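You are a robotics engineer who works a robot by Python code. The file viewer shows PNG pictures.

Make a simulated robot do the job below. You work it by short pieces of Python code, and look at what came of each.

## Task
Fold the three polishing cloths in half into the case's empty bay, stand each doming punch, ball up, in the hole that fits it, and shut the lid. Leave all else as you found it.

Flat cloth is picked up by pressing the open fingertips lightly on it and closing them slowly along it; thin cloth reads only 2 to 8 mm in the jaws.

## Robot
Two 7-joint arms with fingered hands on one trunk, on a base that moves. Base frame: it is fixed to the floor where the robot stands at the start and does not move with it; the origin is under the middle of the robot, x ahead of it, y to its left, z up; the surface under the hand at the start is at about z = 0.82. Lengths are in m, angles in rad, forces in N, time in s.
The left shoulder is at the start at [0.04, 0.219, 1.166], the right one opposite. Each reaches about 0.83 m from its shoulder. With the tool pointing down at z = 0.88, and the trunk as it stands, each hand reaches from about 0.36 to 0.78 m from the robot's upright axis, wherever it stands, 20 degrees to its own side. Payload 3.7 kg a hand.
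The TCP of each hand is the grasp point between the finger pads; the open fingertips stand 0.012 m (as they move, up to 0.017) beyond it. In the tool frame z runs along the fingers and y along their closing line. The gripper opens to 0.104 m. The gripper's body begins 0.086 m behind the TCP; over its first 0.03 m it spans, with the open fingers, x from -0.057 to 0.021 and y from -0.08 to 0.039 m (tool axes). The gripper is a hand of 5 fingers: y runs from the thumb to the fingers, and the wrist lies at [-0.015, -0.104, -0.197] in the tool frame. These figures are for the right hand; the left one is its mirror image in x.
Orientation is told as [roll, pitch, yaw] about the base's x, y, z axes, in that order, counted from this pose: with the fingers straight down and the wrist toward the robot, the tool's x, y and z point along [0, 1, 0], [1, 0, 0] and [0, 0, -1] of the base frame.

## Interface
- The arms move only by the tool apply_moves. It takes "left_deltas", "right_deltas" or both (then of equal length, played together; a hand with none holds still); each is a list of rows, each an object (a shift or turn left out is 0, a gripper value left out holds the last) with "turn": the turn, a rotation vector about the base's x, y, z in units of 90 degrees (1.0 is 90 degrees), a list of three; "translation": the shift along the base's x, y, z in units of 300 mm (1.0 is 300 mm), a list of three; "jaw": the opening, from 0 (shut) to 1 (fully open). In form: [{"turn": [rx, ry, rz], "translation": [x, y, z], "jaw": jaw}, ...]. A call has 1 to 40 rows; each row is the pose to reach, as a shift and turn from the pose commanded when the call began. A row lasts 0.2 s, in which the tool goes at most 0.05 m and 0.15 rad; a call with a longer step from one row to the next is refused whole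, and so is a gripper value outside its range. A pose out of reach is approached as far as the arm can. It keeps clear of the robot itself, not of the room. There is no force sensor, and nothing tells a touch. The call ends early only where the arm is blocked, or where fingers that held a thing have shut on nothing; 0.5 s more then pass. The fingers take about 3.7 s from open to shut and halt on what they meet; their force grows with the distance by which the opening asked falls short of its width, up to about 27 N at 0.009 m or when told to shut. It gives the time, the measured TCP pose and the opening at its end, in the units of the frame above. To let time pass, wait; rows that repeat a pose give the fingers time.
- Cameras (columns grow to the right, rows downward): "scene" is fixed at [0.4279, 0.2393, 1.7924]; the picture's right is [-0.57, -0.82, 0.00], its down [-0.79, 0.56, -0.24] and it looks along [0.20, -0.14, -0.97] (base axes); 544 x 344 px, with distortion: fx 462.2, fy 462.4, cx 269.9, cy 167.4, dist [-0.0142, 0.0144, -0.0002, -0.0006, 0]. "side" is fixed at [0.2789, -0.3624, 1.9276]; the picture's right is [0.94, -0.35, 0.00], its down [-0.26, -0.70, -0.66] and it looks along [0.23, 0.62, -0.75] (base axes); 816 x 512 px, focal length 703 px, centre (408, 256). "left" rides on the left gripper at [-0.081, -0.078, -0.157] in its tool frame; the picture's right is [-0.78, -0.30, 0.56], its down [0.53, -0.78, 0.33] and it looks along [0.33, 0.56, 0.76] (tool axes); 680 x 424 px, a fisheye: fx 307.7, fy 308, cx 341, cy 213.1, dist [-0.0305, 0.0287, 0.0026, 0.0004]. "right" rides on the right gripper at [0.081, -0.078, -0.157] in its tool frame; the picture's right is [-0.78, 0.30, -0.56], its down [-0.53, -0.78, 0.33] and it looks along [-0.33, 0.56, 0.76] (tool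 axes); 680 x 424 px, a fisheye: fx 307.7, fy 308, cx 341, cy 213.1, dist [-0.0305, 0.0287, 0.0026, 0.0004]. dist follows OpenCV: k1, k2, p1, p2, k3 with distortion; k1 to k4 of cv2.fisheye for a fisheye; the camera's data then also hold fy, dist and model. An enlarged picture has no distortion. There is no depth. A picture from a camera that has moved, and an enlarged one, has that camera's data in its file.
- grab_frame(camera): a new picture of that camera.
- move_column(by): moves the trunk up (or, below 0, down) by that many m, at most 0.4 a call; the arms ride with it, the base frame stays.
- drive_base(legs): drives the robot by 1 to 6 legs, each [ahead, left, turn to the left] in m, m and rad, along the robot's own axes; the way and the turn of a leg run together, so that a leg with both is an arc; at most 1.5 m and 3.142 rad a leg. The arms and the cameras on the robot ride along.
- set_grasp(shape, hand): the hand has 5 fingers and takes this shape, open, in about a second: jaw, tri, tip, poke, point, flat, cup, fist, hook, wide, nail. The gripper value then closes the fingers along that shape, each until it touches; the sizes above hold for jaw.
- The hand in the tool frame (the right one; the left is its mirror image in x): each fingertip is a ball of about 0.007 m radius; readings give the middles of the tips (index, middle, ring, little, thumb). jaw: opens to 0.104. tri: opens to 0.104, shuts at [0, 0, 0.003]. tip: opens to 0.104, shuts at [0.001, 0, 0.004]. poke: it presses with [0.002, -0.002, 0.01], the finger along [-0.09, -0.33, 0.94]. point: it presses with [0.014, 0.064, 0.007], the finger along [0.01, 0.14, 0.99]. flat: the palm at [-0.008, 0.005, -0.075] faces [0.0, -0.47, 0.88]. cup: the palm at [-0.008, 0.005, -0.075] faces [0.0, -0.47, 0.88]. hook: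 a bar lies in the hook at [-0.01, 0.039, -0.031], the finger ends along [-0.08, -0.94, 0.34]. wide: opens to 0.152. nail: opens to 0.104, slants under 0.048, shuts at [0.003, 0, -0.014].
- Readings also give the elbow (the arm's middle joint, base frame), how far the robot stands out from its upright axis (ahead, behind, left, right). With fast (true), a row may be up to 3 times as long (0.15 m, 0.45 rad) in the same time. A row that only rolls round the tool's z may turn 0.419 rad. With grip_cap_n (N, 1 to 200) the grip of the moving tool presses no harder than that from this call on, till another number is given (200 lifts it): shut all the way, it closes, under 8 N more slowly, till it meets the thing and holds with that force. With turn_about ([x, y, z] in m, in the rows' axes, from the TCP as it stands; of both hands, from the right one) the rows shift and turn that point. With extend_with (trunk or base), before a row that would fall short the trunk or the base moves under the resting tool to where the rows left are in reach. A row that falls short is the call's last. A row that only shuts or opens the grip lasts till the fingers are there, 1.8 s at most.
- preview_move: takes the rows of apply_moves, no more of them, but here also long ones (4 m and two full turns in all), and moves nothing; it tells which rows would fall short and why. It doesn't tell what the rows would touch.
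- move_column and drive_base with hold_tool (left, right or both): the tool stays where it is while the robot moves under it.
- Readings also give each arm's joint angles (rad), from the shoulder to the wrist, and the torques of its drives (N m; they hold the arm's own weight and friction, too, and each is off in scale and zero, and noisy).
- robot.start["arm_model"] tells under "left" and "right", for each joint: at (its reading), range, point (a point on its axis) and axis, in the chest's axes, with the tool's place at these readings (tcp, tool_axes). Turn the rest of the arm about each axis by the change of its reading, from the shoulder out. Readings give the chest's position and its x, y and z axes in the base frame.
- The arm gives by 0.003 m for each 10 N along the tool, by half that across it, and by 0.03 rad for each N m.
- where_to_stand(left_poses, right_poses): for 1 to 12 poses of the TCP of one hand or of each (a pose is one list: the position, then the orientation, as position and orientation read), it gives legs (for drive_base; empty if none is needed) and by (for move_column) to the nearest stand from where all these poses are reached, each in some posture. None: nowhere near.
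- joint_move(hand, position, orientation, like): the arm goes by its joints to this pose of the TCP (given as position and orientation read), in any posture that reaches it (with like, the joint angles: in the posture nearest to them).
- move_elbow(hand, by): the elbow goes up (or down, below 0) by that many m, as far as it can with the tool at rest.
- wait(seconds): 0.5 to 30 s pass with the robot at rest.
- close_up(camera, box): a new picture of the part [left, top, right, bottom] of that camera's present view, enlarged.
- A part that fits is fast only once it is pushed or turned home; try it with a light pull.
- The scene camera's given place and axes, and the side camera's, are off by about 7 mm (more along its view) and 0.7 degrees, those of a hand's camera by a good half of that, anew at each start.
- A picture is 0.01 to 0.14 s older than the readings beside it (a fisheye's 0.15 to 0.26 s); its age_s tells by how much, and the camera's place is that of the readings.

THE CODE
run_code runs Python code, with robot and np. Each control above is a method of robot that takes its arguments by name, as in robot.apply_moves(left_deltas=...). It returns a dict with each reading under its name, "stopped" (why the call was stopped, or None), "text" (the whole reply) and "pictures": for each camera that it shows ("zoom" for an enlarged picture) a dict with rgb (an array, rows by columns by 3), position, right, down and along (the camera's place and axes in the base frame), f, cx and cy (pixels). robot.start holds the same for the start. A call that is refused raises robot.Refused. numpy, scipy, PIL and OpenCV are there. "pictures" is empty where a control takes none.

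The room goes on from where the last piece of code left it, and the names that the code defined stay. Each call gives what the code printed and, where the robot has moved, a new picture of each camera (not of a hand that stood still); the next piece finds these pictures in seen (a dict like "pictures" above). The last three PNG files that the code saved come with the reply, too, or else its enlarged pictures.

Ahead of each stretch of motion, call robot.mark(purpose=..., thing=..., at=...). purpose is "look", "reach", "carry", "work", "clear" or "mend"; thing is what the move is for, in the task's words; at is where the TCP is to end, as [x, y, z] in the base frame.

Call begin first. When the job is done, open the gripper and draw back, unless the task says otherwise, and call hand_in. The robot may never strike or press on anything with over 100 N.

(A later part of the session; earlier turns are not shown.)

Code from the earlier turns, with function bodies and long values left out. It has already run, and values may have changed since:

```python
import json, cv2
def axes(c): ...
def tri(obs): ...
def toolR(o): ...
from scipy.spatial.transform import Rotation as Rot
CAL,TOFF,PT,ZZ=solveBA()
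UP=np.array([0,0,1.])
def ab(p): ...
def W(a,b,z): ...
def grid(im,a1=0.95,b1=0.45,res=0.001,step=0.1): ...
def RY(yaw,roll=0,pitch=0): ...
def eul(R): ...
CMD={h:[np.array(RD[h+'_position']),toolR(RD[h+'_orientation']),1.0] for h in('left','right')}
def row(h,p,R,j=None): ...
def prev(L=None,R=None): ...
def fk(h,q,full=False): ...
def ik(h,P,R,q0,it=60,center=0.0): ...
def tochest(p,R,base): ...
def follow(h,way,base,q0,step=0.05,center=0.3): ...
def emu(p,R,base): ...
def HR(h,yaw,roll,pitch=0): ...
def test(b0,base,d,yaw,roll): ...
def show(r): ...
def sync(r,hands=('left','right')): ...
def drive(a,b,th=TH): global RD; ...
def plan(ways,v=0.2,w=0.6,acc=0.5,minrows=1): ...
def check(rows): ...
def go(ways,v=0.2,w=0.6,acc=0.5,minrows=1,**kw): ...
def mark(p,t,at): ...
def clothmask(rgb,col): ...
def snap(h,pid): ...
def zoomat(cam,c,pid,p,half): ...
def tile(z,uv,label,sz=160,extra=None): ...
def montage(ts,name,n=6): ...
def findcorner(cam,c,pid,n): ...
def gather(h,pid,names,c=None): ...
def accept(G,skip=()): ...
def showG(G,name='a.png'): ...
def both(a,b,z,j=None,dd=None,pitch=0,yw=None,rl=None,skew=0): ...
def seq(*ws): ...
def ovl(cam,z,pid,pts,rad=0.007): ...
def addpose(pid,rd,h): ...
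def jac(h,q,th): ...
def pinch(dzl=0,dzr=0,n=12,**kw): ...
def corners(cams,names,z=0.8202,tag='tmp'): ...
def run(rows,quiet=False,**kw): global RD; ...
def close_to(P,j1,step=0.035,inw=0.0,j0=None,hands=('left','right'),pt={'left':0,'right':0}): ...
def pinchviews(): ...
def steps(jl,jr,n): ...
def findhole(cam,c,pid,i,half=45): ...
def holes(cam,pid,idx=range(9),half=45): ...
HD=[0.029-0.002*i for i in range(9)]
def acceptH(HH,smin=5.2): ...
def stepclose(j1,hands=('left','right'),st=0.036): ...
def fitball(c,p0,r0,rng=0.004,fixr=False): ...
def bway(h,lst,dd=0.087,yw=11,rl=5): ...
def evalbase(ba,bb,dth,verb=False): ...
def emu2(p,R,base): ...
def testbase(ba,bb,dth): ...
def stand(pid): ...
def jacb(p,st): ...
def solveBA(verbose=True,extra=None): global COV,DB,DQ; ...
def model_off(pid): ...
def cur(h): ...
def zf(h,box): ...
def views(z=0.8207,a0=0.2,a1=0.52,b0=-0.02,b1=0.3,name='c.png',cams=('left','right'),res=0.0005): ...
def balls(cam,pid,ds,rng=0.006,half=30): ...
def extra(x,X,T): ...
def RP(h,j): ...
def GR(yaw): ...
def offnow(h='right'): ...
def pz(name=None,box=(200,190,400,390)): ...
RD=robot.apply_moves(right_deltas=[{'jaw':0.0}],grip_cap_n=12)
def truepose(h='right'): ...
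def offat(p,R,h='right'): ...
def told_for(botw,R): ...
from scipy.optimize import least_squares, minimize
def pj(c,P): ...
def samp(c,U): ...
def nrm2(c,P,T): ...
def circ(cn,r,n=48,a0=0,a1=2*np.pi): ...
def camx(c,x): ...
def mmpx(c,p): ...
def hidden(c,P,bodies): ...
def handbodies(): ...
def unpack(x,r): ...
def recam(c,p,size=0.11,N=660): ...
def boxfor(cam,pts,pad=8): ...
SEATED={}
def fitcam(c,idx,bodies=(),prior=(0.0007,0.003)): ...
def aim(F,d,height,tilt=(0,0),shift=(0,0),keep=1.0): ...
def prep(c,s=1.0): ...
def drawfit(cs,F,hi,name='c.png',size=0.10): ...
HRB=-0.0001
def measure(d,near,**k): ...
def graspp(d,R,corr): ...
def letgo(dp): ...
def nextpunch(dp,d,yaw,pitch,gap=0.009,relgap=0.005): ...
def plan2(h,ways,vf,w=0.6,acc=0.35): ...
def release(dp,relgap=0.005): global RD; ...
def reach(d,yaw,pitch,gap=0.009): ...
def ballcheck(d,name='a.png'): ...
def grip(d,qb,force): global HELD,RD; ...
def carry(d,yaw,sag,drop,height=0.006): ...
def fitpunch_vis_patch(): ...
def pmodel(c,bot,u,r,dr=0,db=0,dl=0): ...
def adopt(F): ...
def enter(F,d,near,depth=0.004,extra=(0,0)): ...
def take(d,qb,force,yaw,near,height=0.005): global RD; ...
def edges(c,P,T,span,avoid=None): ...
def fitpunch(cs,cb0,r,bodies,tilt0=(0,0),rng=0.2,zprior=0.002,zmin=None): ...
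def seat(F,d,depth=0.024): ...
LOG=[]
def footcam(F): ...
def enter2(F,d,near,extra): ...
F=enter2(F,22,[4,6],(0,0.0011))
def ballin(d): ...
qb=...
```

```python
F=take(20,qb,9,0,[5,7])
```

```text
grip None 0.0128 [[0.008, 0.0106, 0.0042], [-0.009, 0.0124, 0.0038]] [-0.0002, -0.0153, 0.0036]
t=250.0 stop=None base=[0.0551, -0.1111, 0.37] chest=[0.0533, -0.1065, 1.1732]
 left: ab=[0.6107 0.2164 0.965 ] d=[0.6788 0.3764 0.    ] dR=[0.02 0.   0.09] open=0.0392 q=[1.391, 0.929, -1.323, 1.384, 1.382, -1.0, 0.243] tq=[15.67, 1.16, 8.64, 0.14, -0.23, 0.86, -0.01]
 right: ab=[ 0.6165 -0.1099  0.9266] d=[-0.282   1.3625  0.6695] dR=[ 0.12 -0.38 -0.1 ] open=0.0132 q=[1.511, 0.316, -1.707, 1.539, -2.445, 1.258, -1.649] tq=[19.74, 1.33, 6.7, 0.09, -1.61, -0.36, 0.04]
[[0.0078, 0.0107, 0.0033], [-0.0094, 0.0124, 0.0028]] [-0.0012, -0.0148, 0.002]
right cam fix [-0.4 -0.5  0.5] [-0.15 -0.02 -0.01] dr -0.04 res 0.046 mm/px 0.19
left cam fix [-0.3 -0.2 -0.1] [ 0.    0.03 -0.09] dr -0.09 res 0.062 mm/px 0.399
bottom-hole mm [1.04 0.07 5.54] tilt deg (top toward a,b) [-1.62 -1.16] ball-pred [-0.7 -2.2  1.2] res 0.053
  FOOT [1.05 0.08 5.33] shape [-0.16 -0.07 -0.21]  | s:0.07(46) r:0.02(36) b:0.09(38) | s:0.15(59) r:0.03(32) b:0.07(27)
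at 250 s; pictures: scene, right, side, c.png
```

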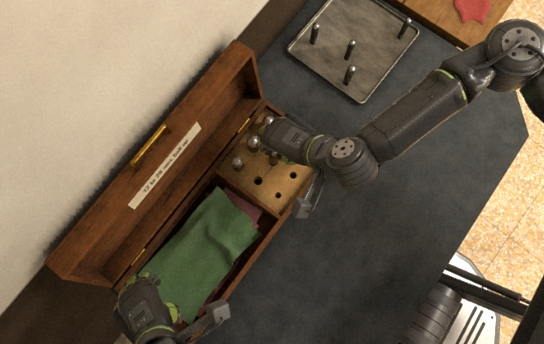

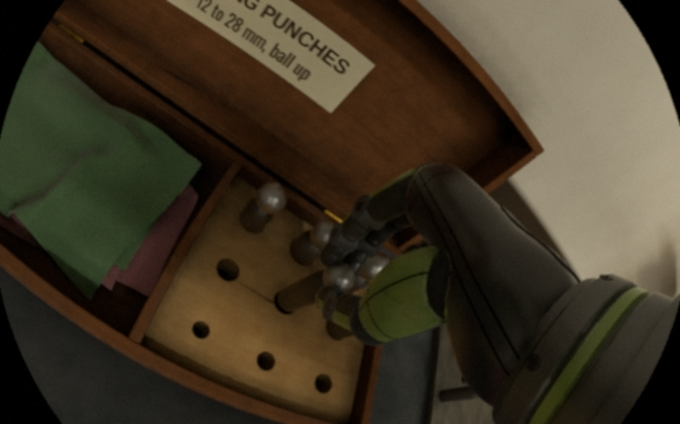

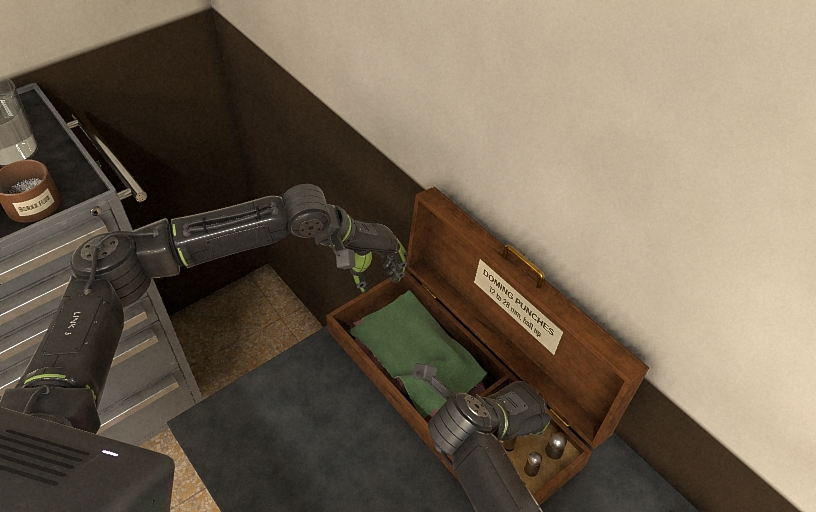

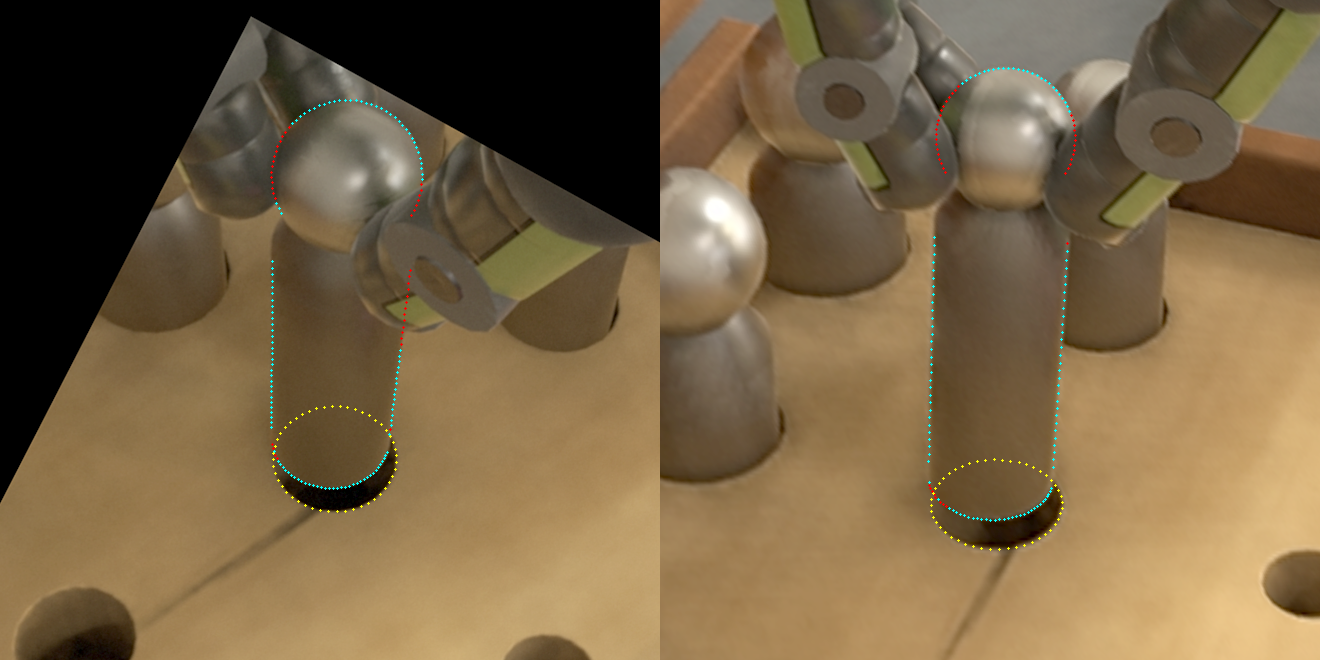

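```python
def lagstate(F):
    "true foot minus where the commanded pose would put it (by the arm model)"
    c=F['cs'][0]; x=c['fitx']; lever=F['bot']-c['position']; fixd=x[:3]+np.cross(x[3:6],lever)
    p=np.array(RD['right_position']); R=toolR(RD['right_orientation']); rv=Rot.from_matrix(R@CMD['right'][1].T).as_rotvec()
    return ab(fixd+(p-CMD['right'][0])+np.cross(rv,F['bot']-p))
print('lag before',(lagstate(F)*1000).round(2))
F=enter2(F,20,[5,7],(0,0.0005)); print('lag after',(lagstate(F)*1000).round(2))
```

```text
lag before [-0.29  0.23  1.43]
t=251.8 stop=None base=[0.0551, -0.1111, 0.37] chest=[0.0533, -0.1065, 1.1732]
 left: ab=[0.6107 0.2164 0.965 ] d=[0.6788 0.3764 0.    ] dR=[0.02 0.   0.09] open=0.0392 q=[1.391, 0.929, -1.323, 1.384, 1.382, -1.0, 0.243] tq=[15.7, 0.7, 8.6, 0.07, -0.24, 0.86, 0.0]
 right: ab=[ 0.6153 -0.1094  0.917 ] d=[-0.4414  1.4323  0.4019] dR=[ 0.09 -0.27 -0.1 ] open=0.0132 q=[1.496, 0.312, -1.716, 1.534, -2.461, 1.25, -1.637] tq=[19.92, 1.21, 6.9, 0.5, -1.62, -0.32, 0.01]
[[0.0078, 0.0107, 0.0033], [-0.0094, 0.0124, 0.0028]] [-0.0012, -0.0148, 0.002]
right cam fix [-0.3 -0.7  0.7] [-0.17 -0.06 -0.04] dr -0.04 res 0.044 mm/px 0.187
left cam fix [-0.3 -0.2 -0.1] [-0.01  0.03 -0.09] dr -0.1 res 0.057 mm/px 0.414
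bottom-hole mm [-0.21  0.63 -3.52] tilt deg (top toward a,b) [-1.63 -1.11] ball-pred [-0.1  0.1  0.6] res 0.05
  FOOT [-0.21  0.63 -3.72] shape [-0.19 -0.08 -0.2 ]  | s:0.07(36) b:0.05(39) | s:0.04(49) b:0.04(29)
foot if rigid [ 0.03  0.46 -4.28] surplus over the command [ 0.03 -0.04 -0.28]
lag after [-0.52  0.02  1.37]
at 252 s; pictures: scene, right, side, c.png
```

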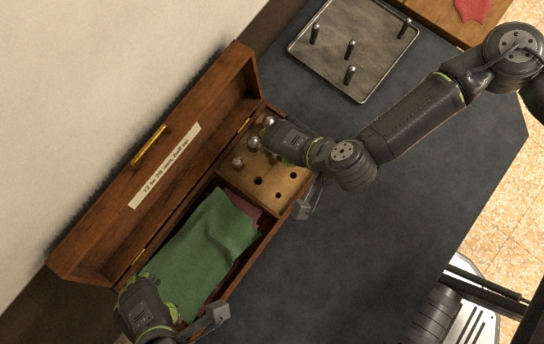

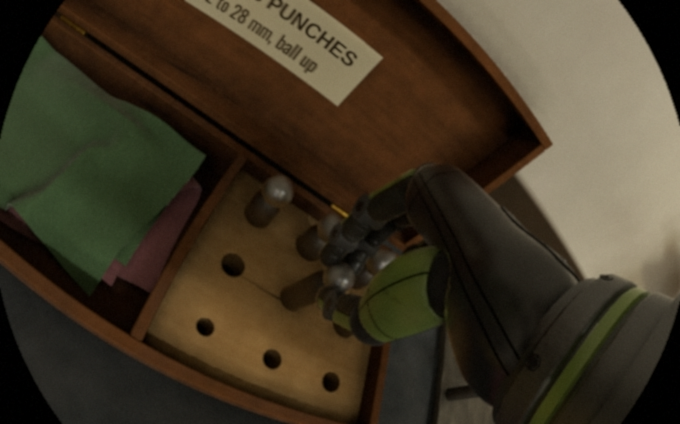

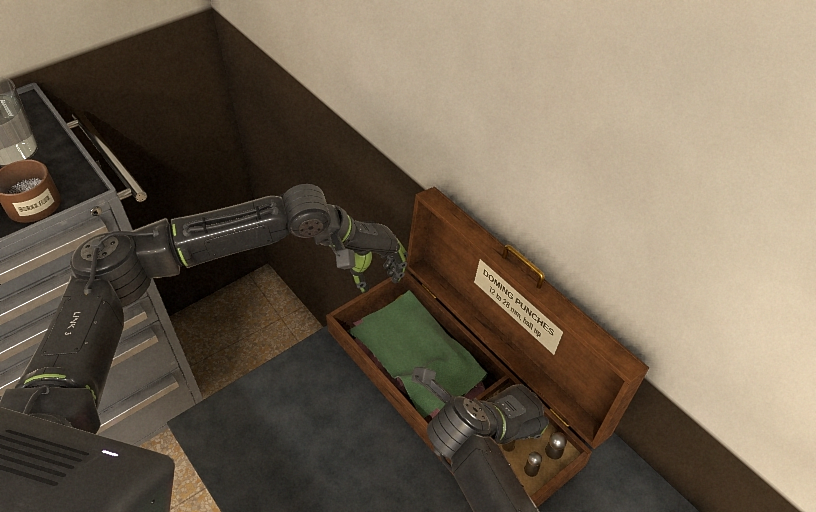

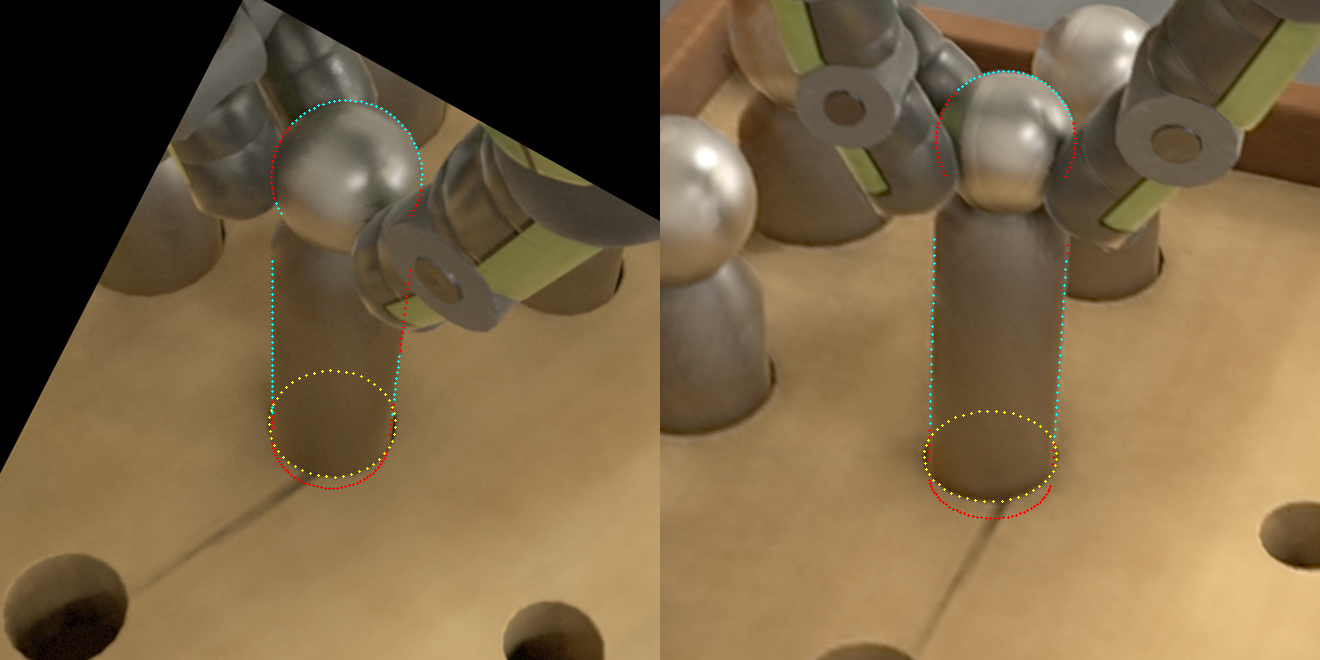

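```python
def ballin(d):
    s=d/2000+0.007; return np.array([-0.0013,(s-np.sqrt(s*s-0.009**2))/2-0.0005,0.0033])
seat(F,20,depth=0.0235)
if not RD['stopped'] and RD['right_opening']>0.011:
    release(20)
    reach(18,-6,-6,gap=0.008); GP=-6; qb=ballcheck(18)
```

```text
seat None 0.0124 [-0.8  1.6  0.8] 20.13
released None 0.0264
t=259.2 stop=None base=[0.0551, -0.1111, 0.37] chest=[0.0533, -0.108, 1.1729]
 left: ab=[0.6103 0.2156 0.9655] d=[ 0.3085 -0.4499  0.5   ] dR=[0.07 0.01 0.09] open=0.0392 q=[1.391, 0.927, -1.321, 1.379, 1.384, -1.0, 0.241] tq=[15.76, 0.81, 8.61, 0.12, -0.24, 0.84, 0.01]
 right: ab=[ 0.6006 -0.3666  0.892 ] d=[-0.3379  1.2138  0.0849] dR=[ 0.11  0.01 -0.1 ] open=0.0264 q=[1.484, 0.965, -1.761, 1.77, -2.423, 0.993, -1.84] tq=[14.88, 2.08, 6.64, 0.49, -1.06, -0.35, 0.04]
[[0.0089, 0.0201, 0.0037], [-0.0087, 0.0197, 0.004]] [-0.0001, -0.0205, 0.0029]
ball vs map [1.  0.7 0. ] in tool [-1.2  1.5  2.9] want [-1.3  0.9  3.3] s 3.9
at 259 s; pictures: scene, right, side, a.png
```

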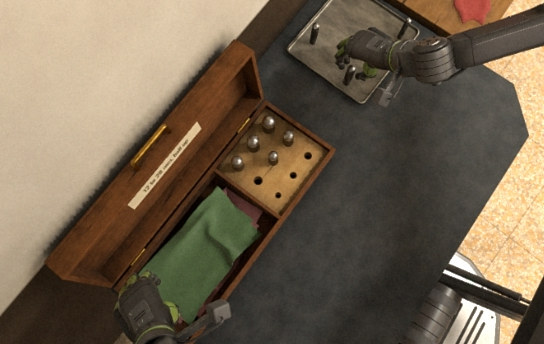

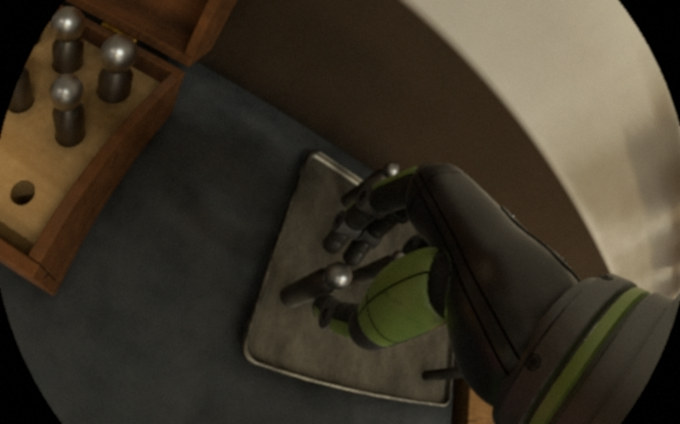

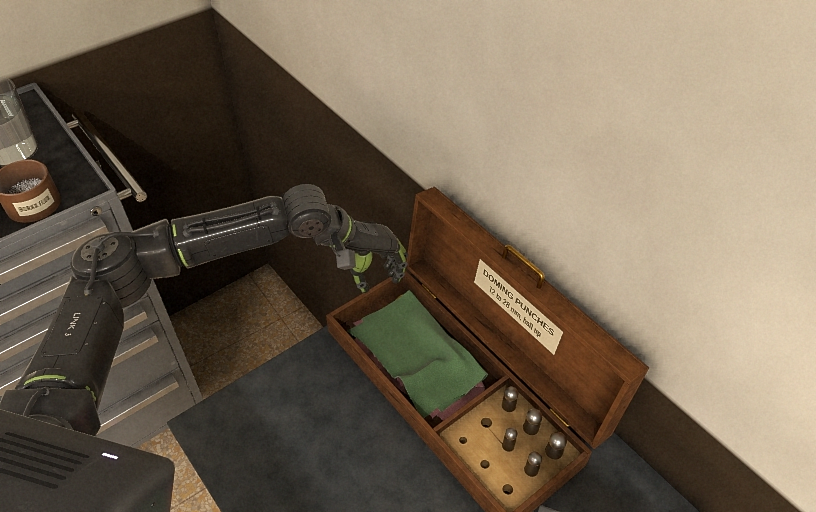

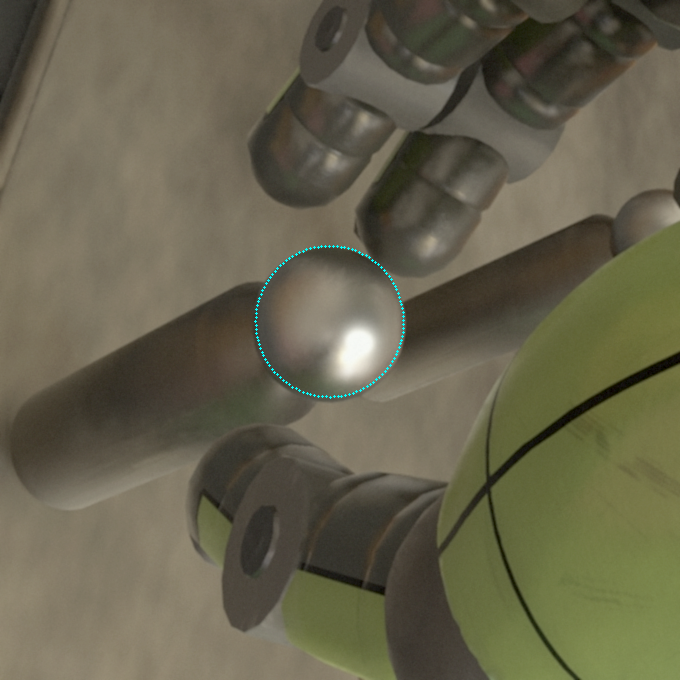

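```python
F=take(18,qb,8,3,[7,8]); print('lag',(lagstate(F)*1000).round(2))
```

```text
grip None 0.0096 [[0.0088, 0.0095, 0.0049], [-0.0083, 0.0109, 0.0041]] [-0.0004, -0.0139, 0.0029]
t=265.5 stop=None base=[0.0551, -0.1111, 0.37] chest=[0.0533, -0.106, 1.1726]
 left: ab=[0.6108 0.2167 0.9651] d=[0.7705 0.6621 0.1   ] dR=[0.02 0.   0.09] open=0.0392 q=[1.391, 0.929, -1.323, 1.384, 1.382, -1.002, 0.244] tq=[15.8, 0.57, 8.61, 0.17, -0.23, 0.84, 0.02]
 right: ab=[ 0.6152 -0.0572  0.927 ] d=[-0.3798  0.9796  0.4917] dR=[ 0.07 -0.18 -0.17] open=0.0092 q=[1.543, 0.166, -1.726, 1.382, -2.328, 1.216, -1.71] tq=[20.78, 2.35, 6.69, 0.17, -1.34, -0.39, 0.04]
[[0.0078, 0.0078, 0.004], [-0.0083, 0.0109, 0.0041]] [-0.0004, -0.0127, 0.0027]
right cam fix [-0.1 -0.1 -0.1] [-0.01  0.01  0.01] dr 0.0 res 0.03 mm/px 0.195
left cam fix [-0.3 -0.  -0. ] [-0.03  0.07 -0.06] dr -0.08 res 0.039 mm/px 0.474
bottom-hole mm [ 1.13 -0.96  4.4 ] tilt deg (top toward a,b) [-0.72 -0.96] ball-pred [ 0.6 -2.9  0.3] res 0.063
  FOOT [ 1.13 -0.96  4.3 ] shape [-0.24 -0.17 -0.1 ]  | s:0.09(44) r:0.03(38) b:0.05(23) | s:0.11(53) r:0.03(39) b:0.10(21)
lag [-0.33  0.87  0.42]
at 266 s; pictures: scene, right, side, c.png
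```

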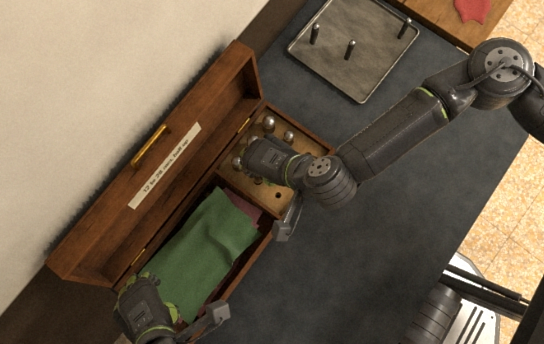

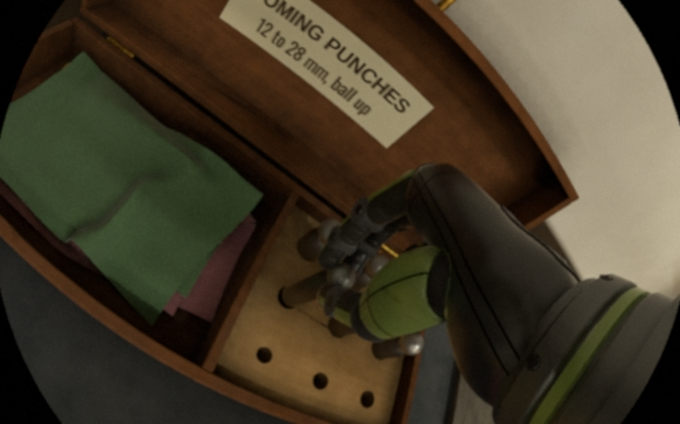

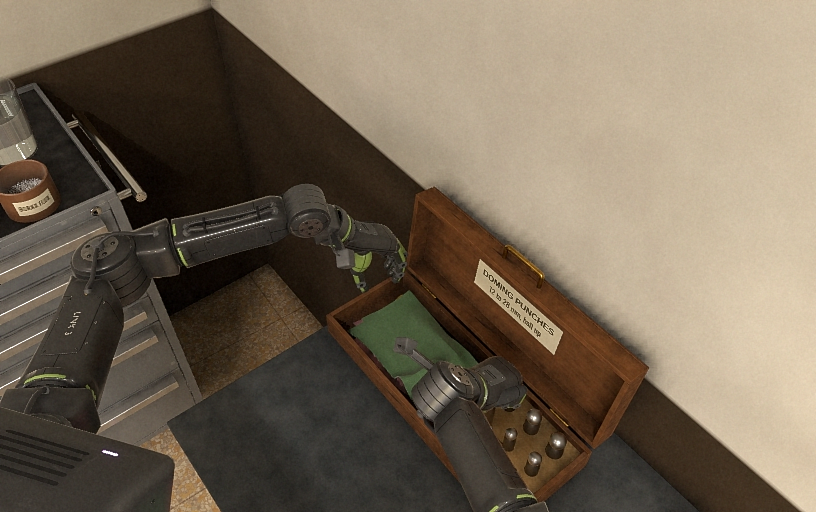

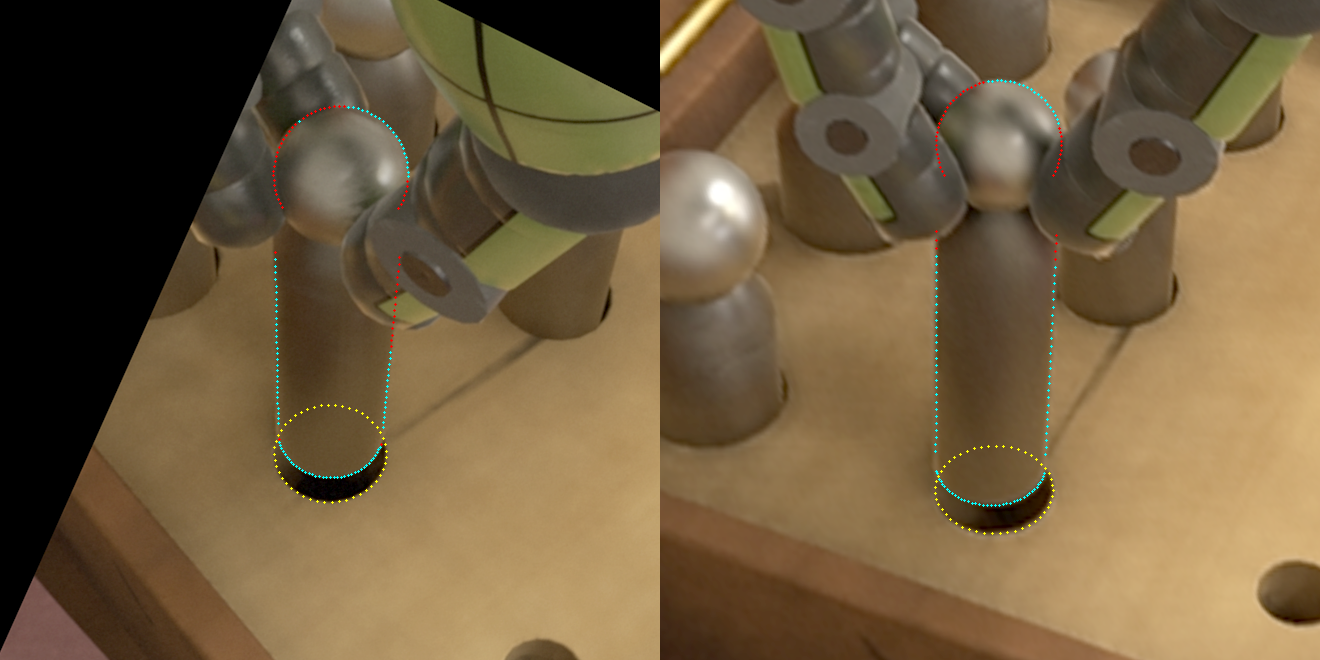

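```python
def measure2(d,near,F0,name='c.png'):
    "second pass: tight zooms, the target hole's own rim as reference"
    hi=(28-d)//2; r=d/2000; cb0,b0,u0=F0['ball'],F0['bot'],F0['u']
    pts=list(circ(cb0,r*1.2,8)[0])+[cb0+UP*r*1.2]+list(circ(b0,r+0.004,8)[0])+[p for i in near+[hi] for p in circ(PT[f'h{i}'],HD[i]/2,8)[0]]
    hb=handbodies(); sb=[(PT[f'h{(28-k)//2}'],PT[f'h{(28-k)//2}']+UP*(0.05-k/2000),k/2000+0.002) for k in SEATED]; cs=[]
    for cam,c0 in zip(('right','left'),F0['cs']):
        c=camx(prep(zf(cam,boxfor(cam,pts,5 if cam=='right' else 3))),c0['fitx'])
        P,T=circ(PT[f'h{hi}'],HD[hi]/2+HRB,96); Pm,_,K=pmodel(c,b0,u0,r); hull=cv2.convexHull(pj(c,Pm).astype('f4')); m=mmpx(c,b0)
        k=np.array([cv2.pointPolygonTest(hull,(float(x),float(y)),True)<-0.8/m for x,y in pj(c,P)])&~hidden(c,P,hb+sb); P,T=P[k],T[k]
        for i in near:
            P2,T2=circ(PT[f'h{i}'],HD[i]/2+HRB,32); k=~hidden(c,P2,hb+sb+[(b0,cb0,r+0.003)]); P=np.r_[P,P2[k]]; T=np.r_[T,T2[k]]
        x=np.zeros(6)
        for span in (0.7,0.5):
            Fe,n,w=edges(camx(c,x),P,T,max(span/m,2.5))
            f=lambda x:np.r_[w*np.tanh(np.sum((pj(camx(c,x),P)-Fe)*n,1)*m/0.4),x[:3]/0.0004,x[3:]/0.002]
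            s=least_squares(f,x,x_scale=0.001); x=s.x
        c2=camx(c,x); c2['fitx']=c0['fitx']+np.r_[x,0]; cs.append(c2); lev=b0-c['position']
        print(cam,'2nd fix at foot',(ab(x[:3]+np.cross(x[3:],lev))*1000).round(2),'pts',len(P),'res',round(np.median(np.abs(s.fun[:-6][w>0.5]))*0.4,3),'mm/px',round(m,3))
    F=fitpunch(cs,cb0,r,hb+sb,tilt0=F0['x'][3:5],rng=0.02); F['cs']=cs; F['bot']=F['bot']+F['u']*F['sh'][2]; F['err']=ab(F['bot']-PT[f'h{hi}'])
    F['p']=F0['p']; F['R']=F0['R']; print('  FOOT2',(F['err']*1000).round(2),'tilt',np.degrees(F['x'][3:]).round(2),'shape',(F['sh']*1000).round(2),'res',round(F['res'],3)); drawfit(cs,F,hi,name); return F
F2=measure2(18,[],F); F3=measure2(18,[8],F)
```

```text
right 2nd fix at foot [ 0.07 -0.08 -0.01] pts 50 res 0.054 mm/px 0.101
left 2nd fix at foot [ 0.22 -0.22  0.22] pts 53 res 0.054 mm/px 0.117
  FOOT2 [ 1.18 -0.95  4.9 ] tilt [-1.07 -0.71] shape [-0.11 -0.12  0.04] res 0.063
right 2nd fix at foot [ 0.03 -0.12 -0.08] pts 82 res 0.087 mm/px 0.149
left 2nd fix at foot [ 0.13 -0.18  0.12] pts 85 res 0.085 mm/px 0.168
  FOOT2 [ 1.13 -0.96  4.71] tilt [-1.07 -0.76] shape [-0.16 -0.14 -0.01] res 0.072
at 266 s; pictures: c.png
```

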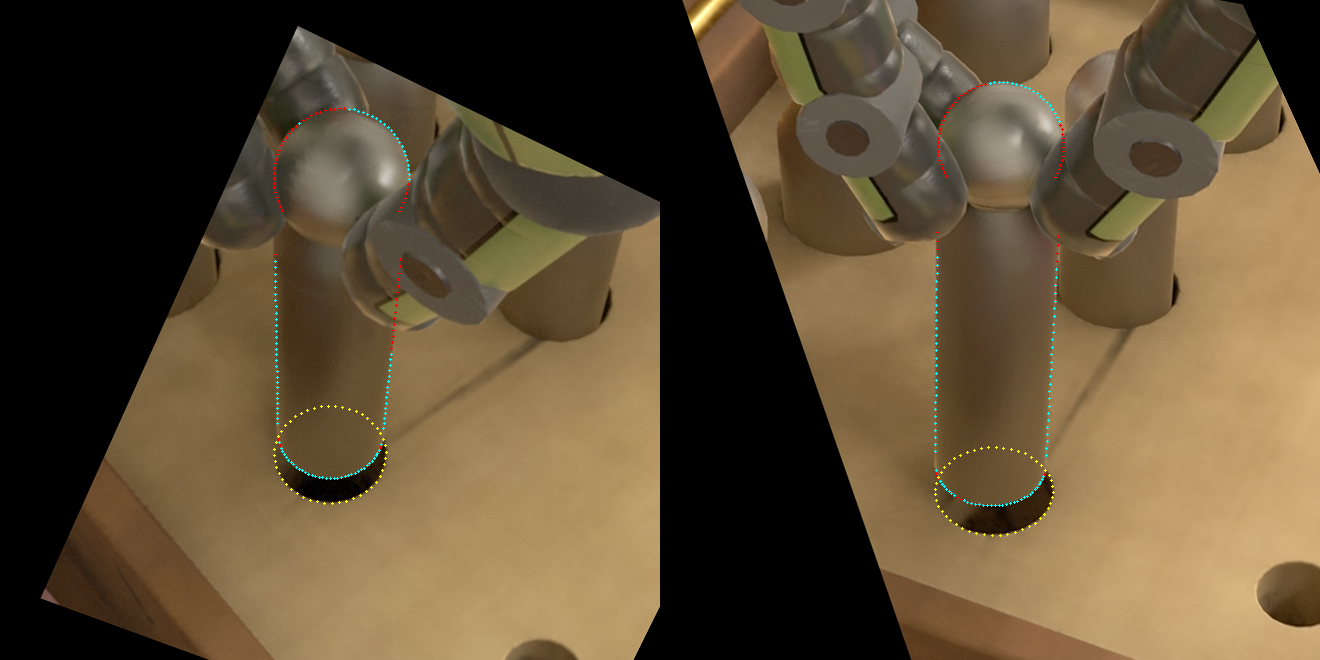

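```python
F['err']=F3['err'].copy()
F=enter2(F,18,[7,8],(0.00005,0.00095)); print('lag after',(lagstate(F)*1000).round(2))
```

```text
t=267.3 stop=None base=[0.0551, -0.1111, 0.37] chest=[0.0533, -0.106, 1.1726]
 left: ab=[0.6107 0.2166 0.9652] d=[0.74   0.5668 0.2   ] dR=[0.02 0.   0.09] open=0.0392 q=[1.391, 0.929, -1.323, 1.384, 1.382, -1.002, 0.244] tq=[15.71, 0.79, 8.64, 0.15, -0.24, 0.84, 0.03]
 right: ab=[ 0.6136 -0.0555  0.918 ] d=[-0.8696  0.7237  0.2053] dR=[ 0.07 -0.18 -0.17] open=0.0092 q=[1.529, 0.159, -1.735, 1.379, -2.344, 1.21, -1.696] tq=[20.03, 2.24, 6.4, 0.18, -1.5, -0.33, 0.06]
[[0.0078, 0.0078, 0.004], [-0.0083, 0.0109, 0.0041]] [-0.0004, -0.0127, 0.0027]
right cam fix [ 0.4 -0.6  0.4] [-0.13 -0.16 -0.02] dr 0.0 res 0.022 mm/px 0.192
left cam fix [-0.3  0.  -0. ] [-0.02  0.06 -0.06] dr -0.08 res 0.04 mm/px 0.491
bottom-hole mm [ 0.74 -0.54 -3.49] tilt deg (top toward a,b) [-1.73 -0.31] ball-pred [-0.  -0.5  1.1] res 0.076
  FOOT [ 0.75 -0.54 -3.69] shape [-0.21 -0.21 -0.2 ]  | s:0.06(32) b:0.13(23) | s:0.08(43) b:0.07(21)
foot if rigid [ 0.15 -0.21 -3.83] surplus over the command [ 0.1  -1.16  0.17]
lag after [ 0.12 -0.53  1.06]
at 267 s; pictures: scene, right, side, c.png
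```

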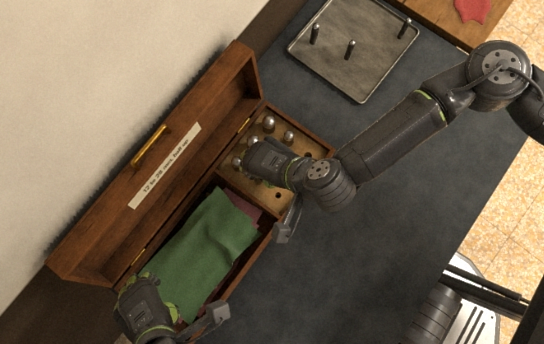

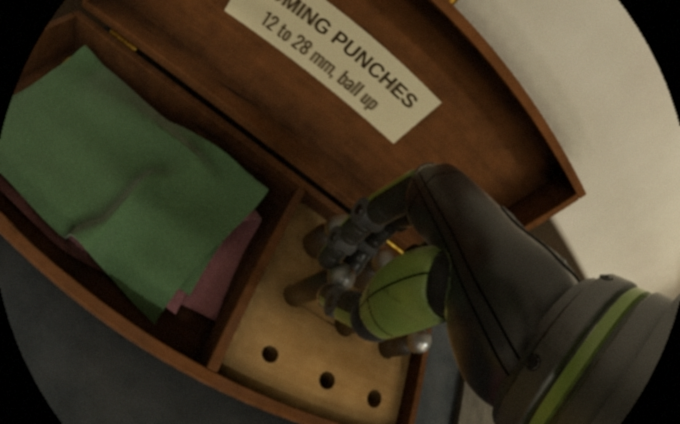

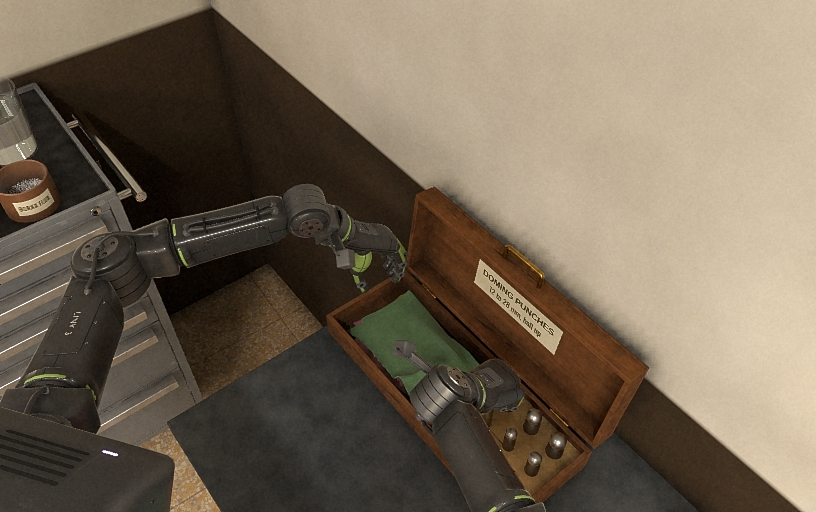

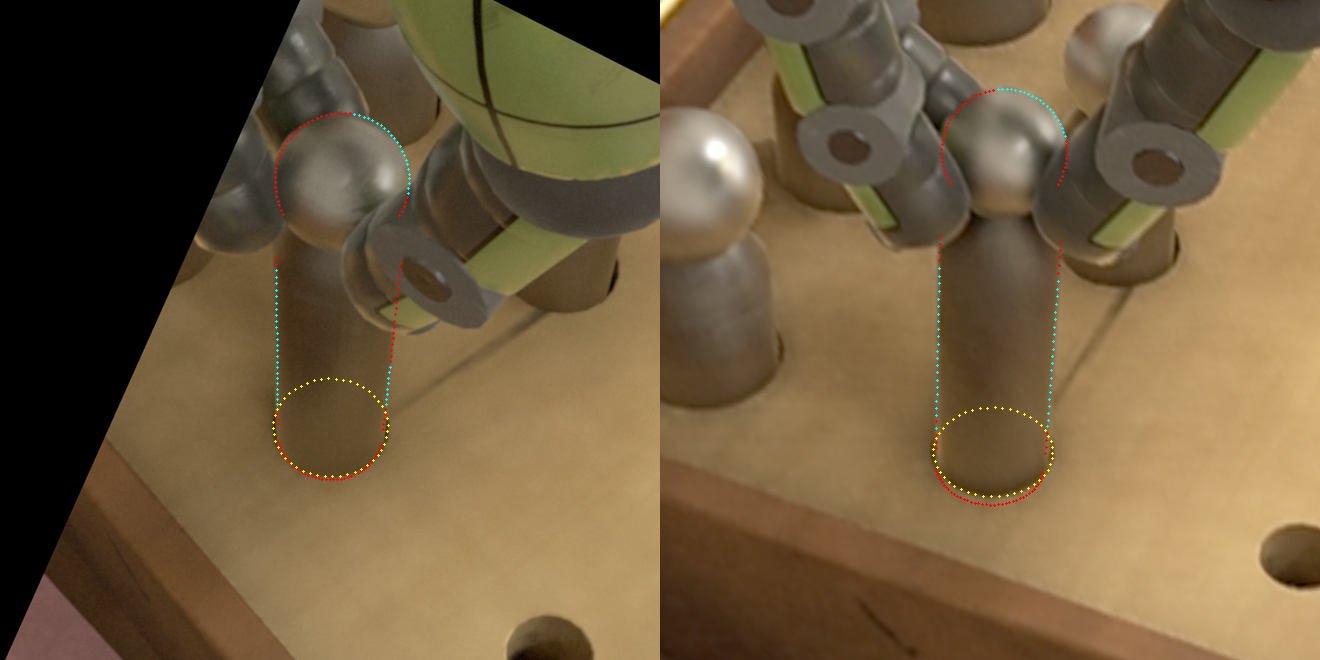

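```python
def ballin(d):
    s=d/2000+0.007; return np.array([-0.0016,(s-np.sqrt(s*s-0.009**2))/2-0.0007,0.0035])
seat(F,18,depth=0.0235)
if not RD['stopped'] and RD['right_opening']>0.007:
    release(18)
    reach(16,-8,-8,gap=0.008); GP=-8; qb=ballcheck(16)
```

```text
seat None 0.0092 [-0.5  0.7  0.1] 20.4
released None 0.024
t=274.5 stop=None base=[0.0551, -0.1111, 0.37] chest=[0.0538, -0.1078, 1.1727]
 left: ab=[0.6106 0.2157 0.965 ] d=[ 0.56   -0.3206  0.    ] dR=[0.07 0.01 0.09] open=0.0392 q=[1.391, 0.929, -1.321, 1.382, 1.384, -1.002, 0.241] tq=[15.73, 0.55, 8.55, 0.1, -0.24, 0.85, 0.01]
 right: ab=[ 0.7202 -0.403   0.8927] d=[-0.4457  0.1936  0.0918] dR=[-0.28 -0.07  0.13] open=0.024 q=[1.47, 0.728, -1.73, 1.168, -2.206, 0.768, -2.159] tq=[18.71, 2.76, 5.69, -0.01, -0.87, -0.5, 0.06]
[[0.0092, 0.0197, 0.0041], [-0.0076, 0.0194, 0.0045]] [-0.0004, -0.0203, 0.0027]
ball vs map [ 0.3 -0.5  0. ] in tool [-1.7  0.9  3. ] want [-1.6  0.8  3.5] s 3.5
at 274 s; pictures: scene, right, side, a.png
```

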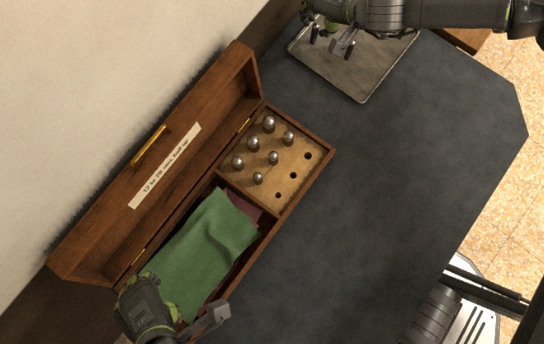

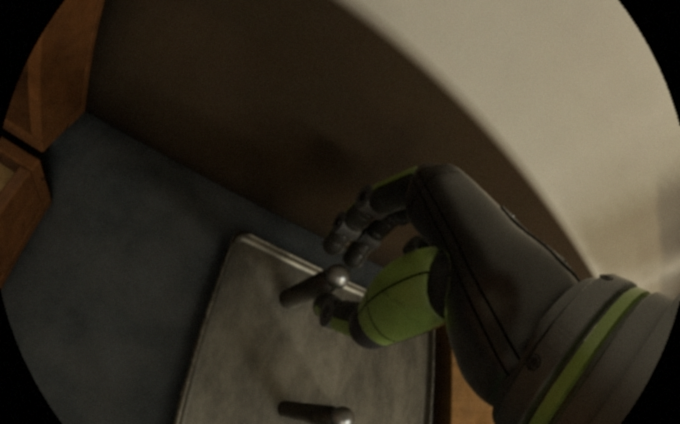

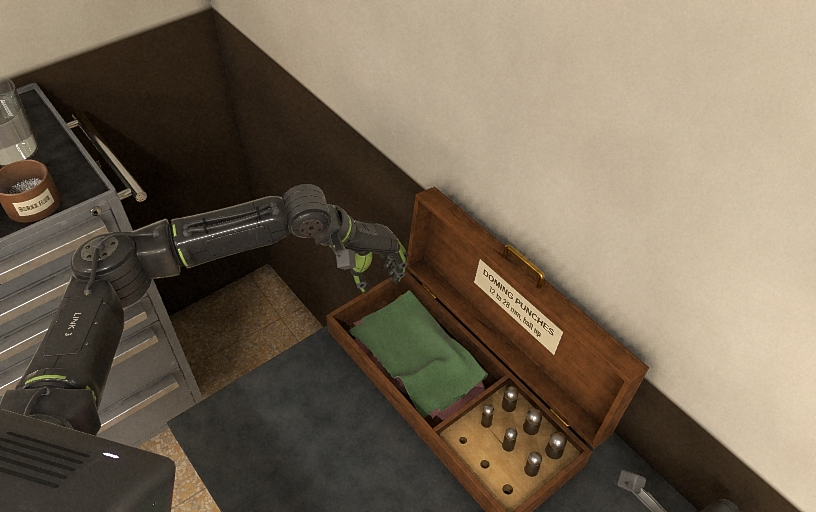

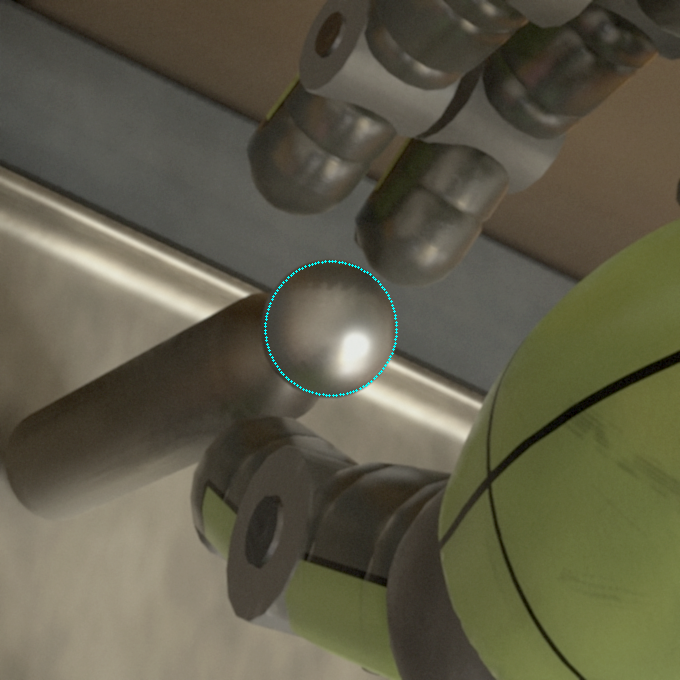

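```python
F=take(16,qb,8,-2,[7,8])
if F is not None:
    print('lag',(lagstate(F)*1000).round(2)); F3=measure2(16,[7],F)
```

```text
grip None 0.008 [[0.0079, 0.0087, 0.0039], [-0.0086, 0.0109, 0.004]] [-0.0008, -0.0138, 0.0032]
t=280.7 stop=None base=[0.0551, -0.1111, 0.37] chest=[0.0529, -0.1067, 1.1678]
 left: ab=[0.6103 0.2165 0.965 ] d=[0.298  0.4987 0.    ] dR=[0.02 0.   0.09] open=0.0392 q=[1.4, 0.929, -1.319, 1.382, 1.388, -1.012, 0.241] tq=[15.85, 0.74, 8.57, 0.12, -0.25, 0.85, 0.03]
 right: ab=[ 0.5645 -0.1639  0.9288] d=[-0.6378  0.5035  0.8138] dR=[-0.01  0.03 -0.1 ] open=0.0076 q=[1.585, 0.503, -1.775, 1.843, -2.417, 1.339, -1.524] tq=[18.21, 2.29, 6.65, 0.36, -1.39, -0.25, 0.03]
[[0.0084, 0.0083, 0.0032], [-0.0086, 0.0109, 0.004]] [0.0004, -0.0124, 0.0036]
right cam fix [-0.3  0.  -0.1] [-0.02  0.06  0.02] dr -0.05 res 0.028 mm/px 0.268
left cam fix [-0.3 -0.  -0.1] [-0.02  0.08 -0.05] dr -0.06 res 0.033 mm/px 0.295
bottom-hole mm [3.04 0.83 4.01] tilt deg (top toward a,b) [-2.23 -1.41] ball-pred [ 0.8 -0.6 -0.5] res 0.06
  FOOT [3.05 0.84 3.74] shape [-0.17 -0.21 -0.26]  | s:0.04(46) r:0.03(38) b:0.26(31) | s:0.07(47) r:0.06(34)
lag [-1.16  0.55  0.56]
right 2nd fix at foot [ 0.16  0.02 -0.08] pts 84 res 0.06 mm/px 0.175
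left 2nd fix at foot [ 0.09 -0.07  0.04] pts 85 res 0.053 mm/px 0.275
  FOOT2 [3.16 0.89 3.97] tilt [-2.4  -1.38] shape [-0.12 -0.17 -0.19] res 0.06
at 281 s; pictures: scene, right, side, c.png
```

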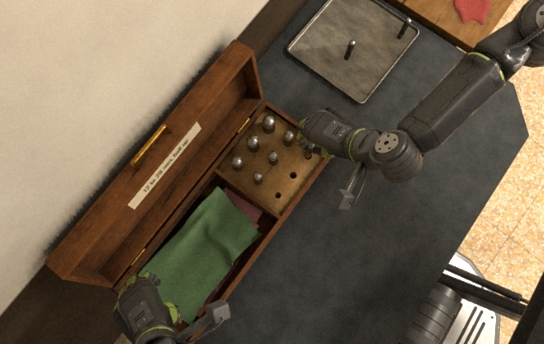

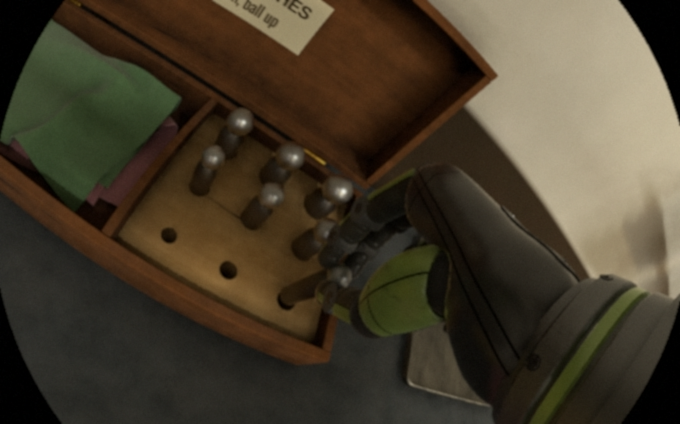

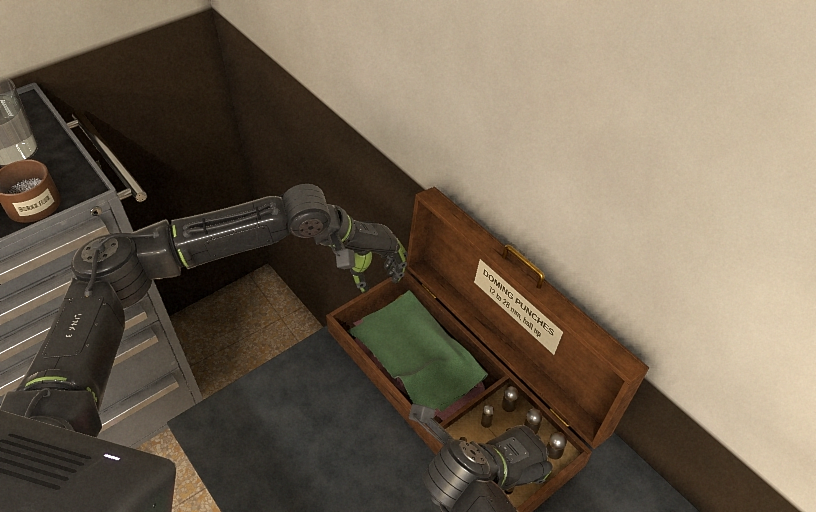

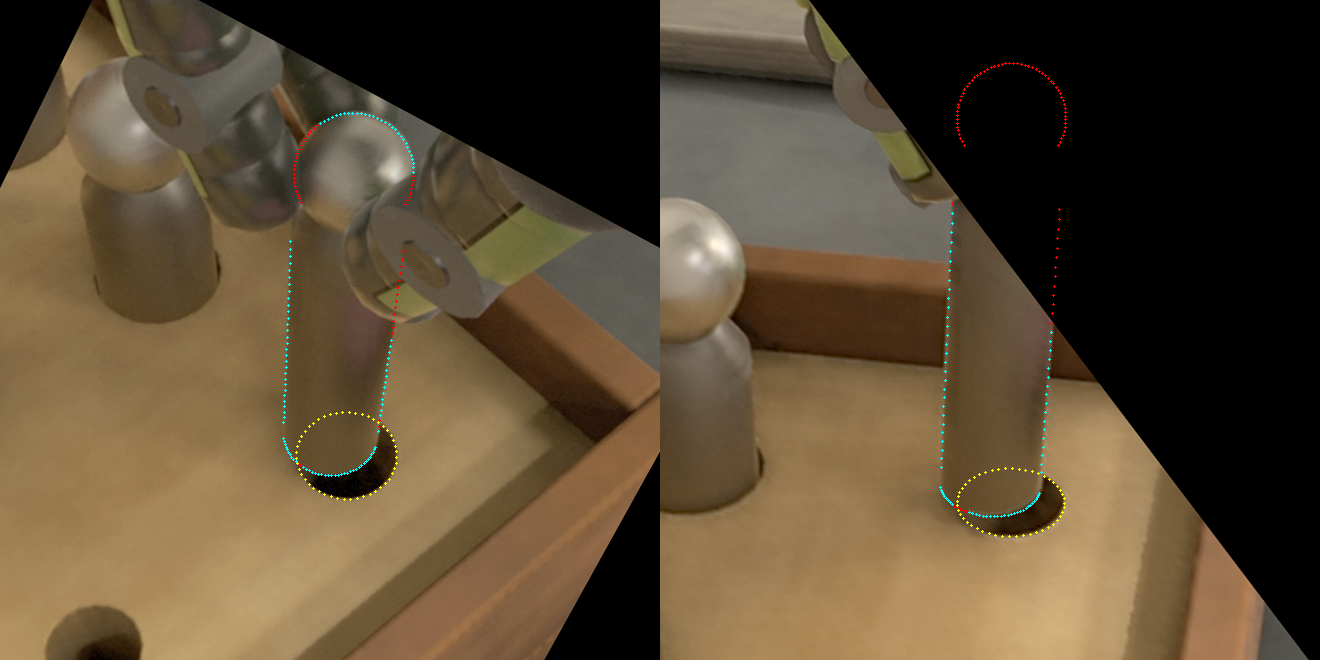

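```python
adopt(F3)
p,R=aim(F3,16,0.0024,shift=(-0.0003,0.0007),keep=1.0); print(ab(p)-ab(CMD['right'][0]))
go({'right':[(p,R,None)]},v=0.02,w=0.12)
F=measure(16,[7,8],rng=0.03); print('lag',(lagstate(F)*1000).round(2)); F3=measure2(16,[7],F)
```

```text
[-0.0005  0.0015 -0.0014]
t=281.9 stop=None base=[0.0551, -0.1111, 0.37] chest=[0.0529, -0.1066, 1.1678]
 left: ab=[0.6103 0.2165 0.965 ] d=[0.298  0.4987 0.    ] dR=[0.02 0.   0.09] open=0.0392 q=[1.4, 0.929, -1.319, 1.382, 1.388, -1.012, 0.241] tq=[15.83, 0.67, 8.59, 0.17, -0.23, 0.84, 0.03]
 right: ab=[ 0.5641 -0.1618  0.9277] d=[-0.4844  1.113   1.139 ] dR=[-0.06 -0.27 -0.06] open=0.008 q=[1.593, 0.476, -1.773, 1.808, -2.365, 1.351, -1.564] tq=[18.84, 2.13, 6.84, 0.65, -1.42, -0.14, -0.01]
right cam fix [-0.2 -0.7 -0.3] [-0.14  0.01 -0.11] dr -0.04 res 0.034 mm/px 0.266
left cam fix [-0.4 -0.1 -0. ] [-0.04  0.08 -0.04] dr -0.07 res 0.04 mm/px 0.301
bottom-hole mm [ 0.14 -0.24  3.08] tilt deg (top toward a,b) [-0.09  0.05] ball-pred [ 0.1 -1.4  0.1] res 0.046
  FOOT [ 0.14 -0.24  2.89] shape [-0.17 -0.21 -0.19]  | s:0.02(42) r:0.02(39) b:0.29(36) | s:0.05(45) r:0.06(36)
lag [-0.75 -0.39  1.05]
right 2nd fix at foot [ 0.11  0.03 -0.11] pts 76 res 0.075 mm/px 0.172
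left 2nd fix at foot [-0.11 -0.06  0.1 ] pts 80 res 0.036 mm/px 0.271
  FOOT2 [ 0.1 -0.2  3.2] tilt [-0.33  0.36] shape [-0.15 -0.12 -0.22] res 0.054
at 282 s; pictures: scene, side, c.png
```

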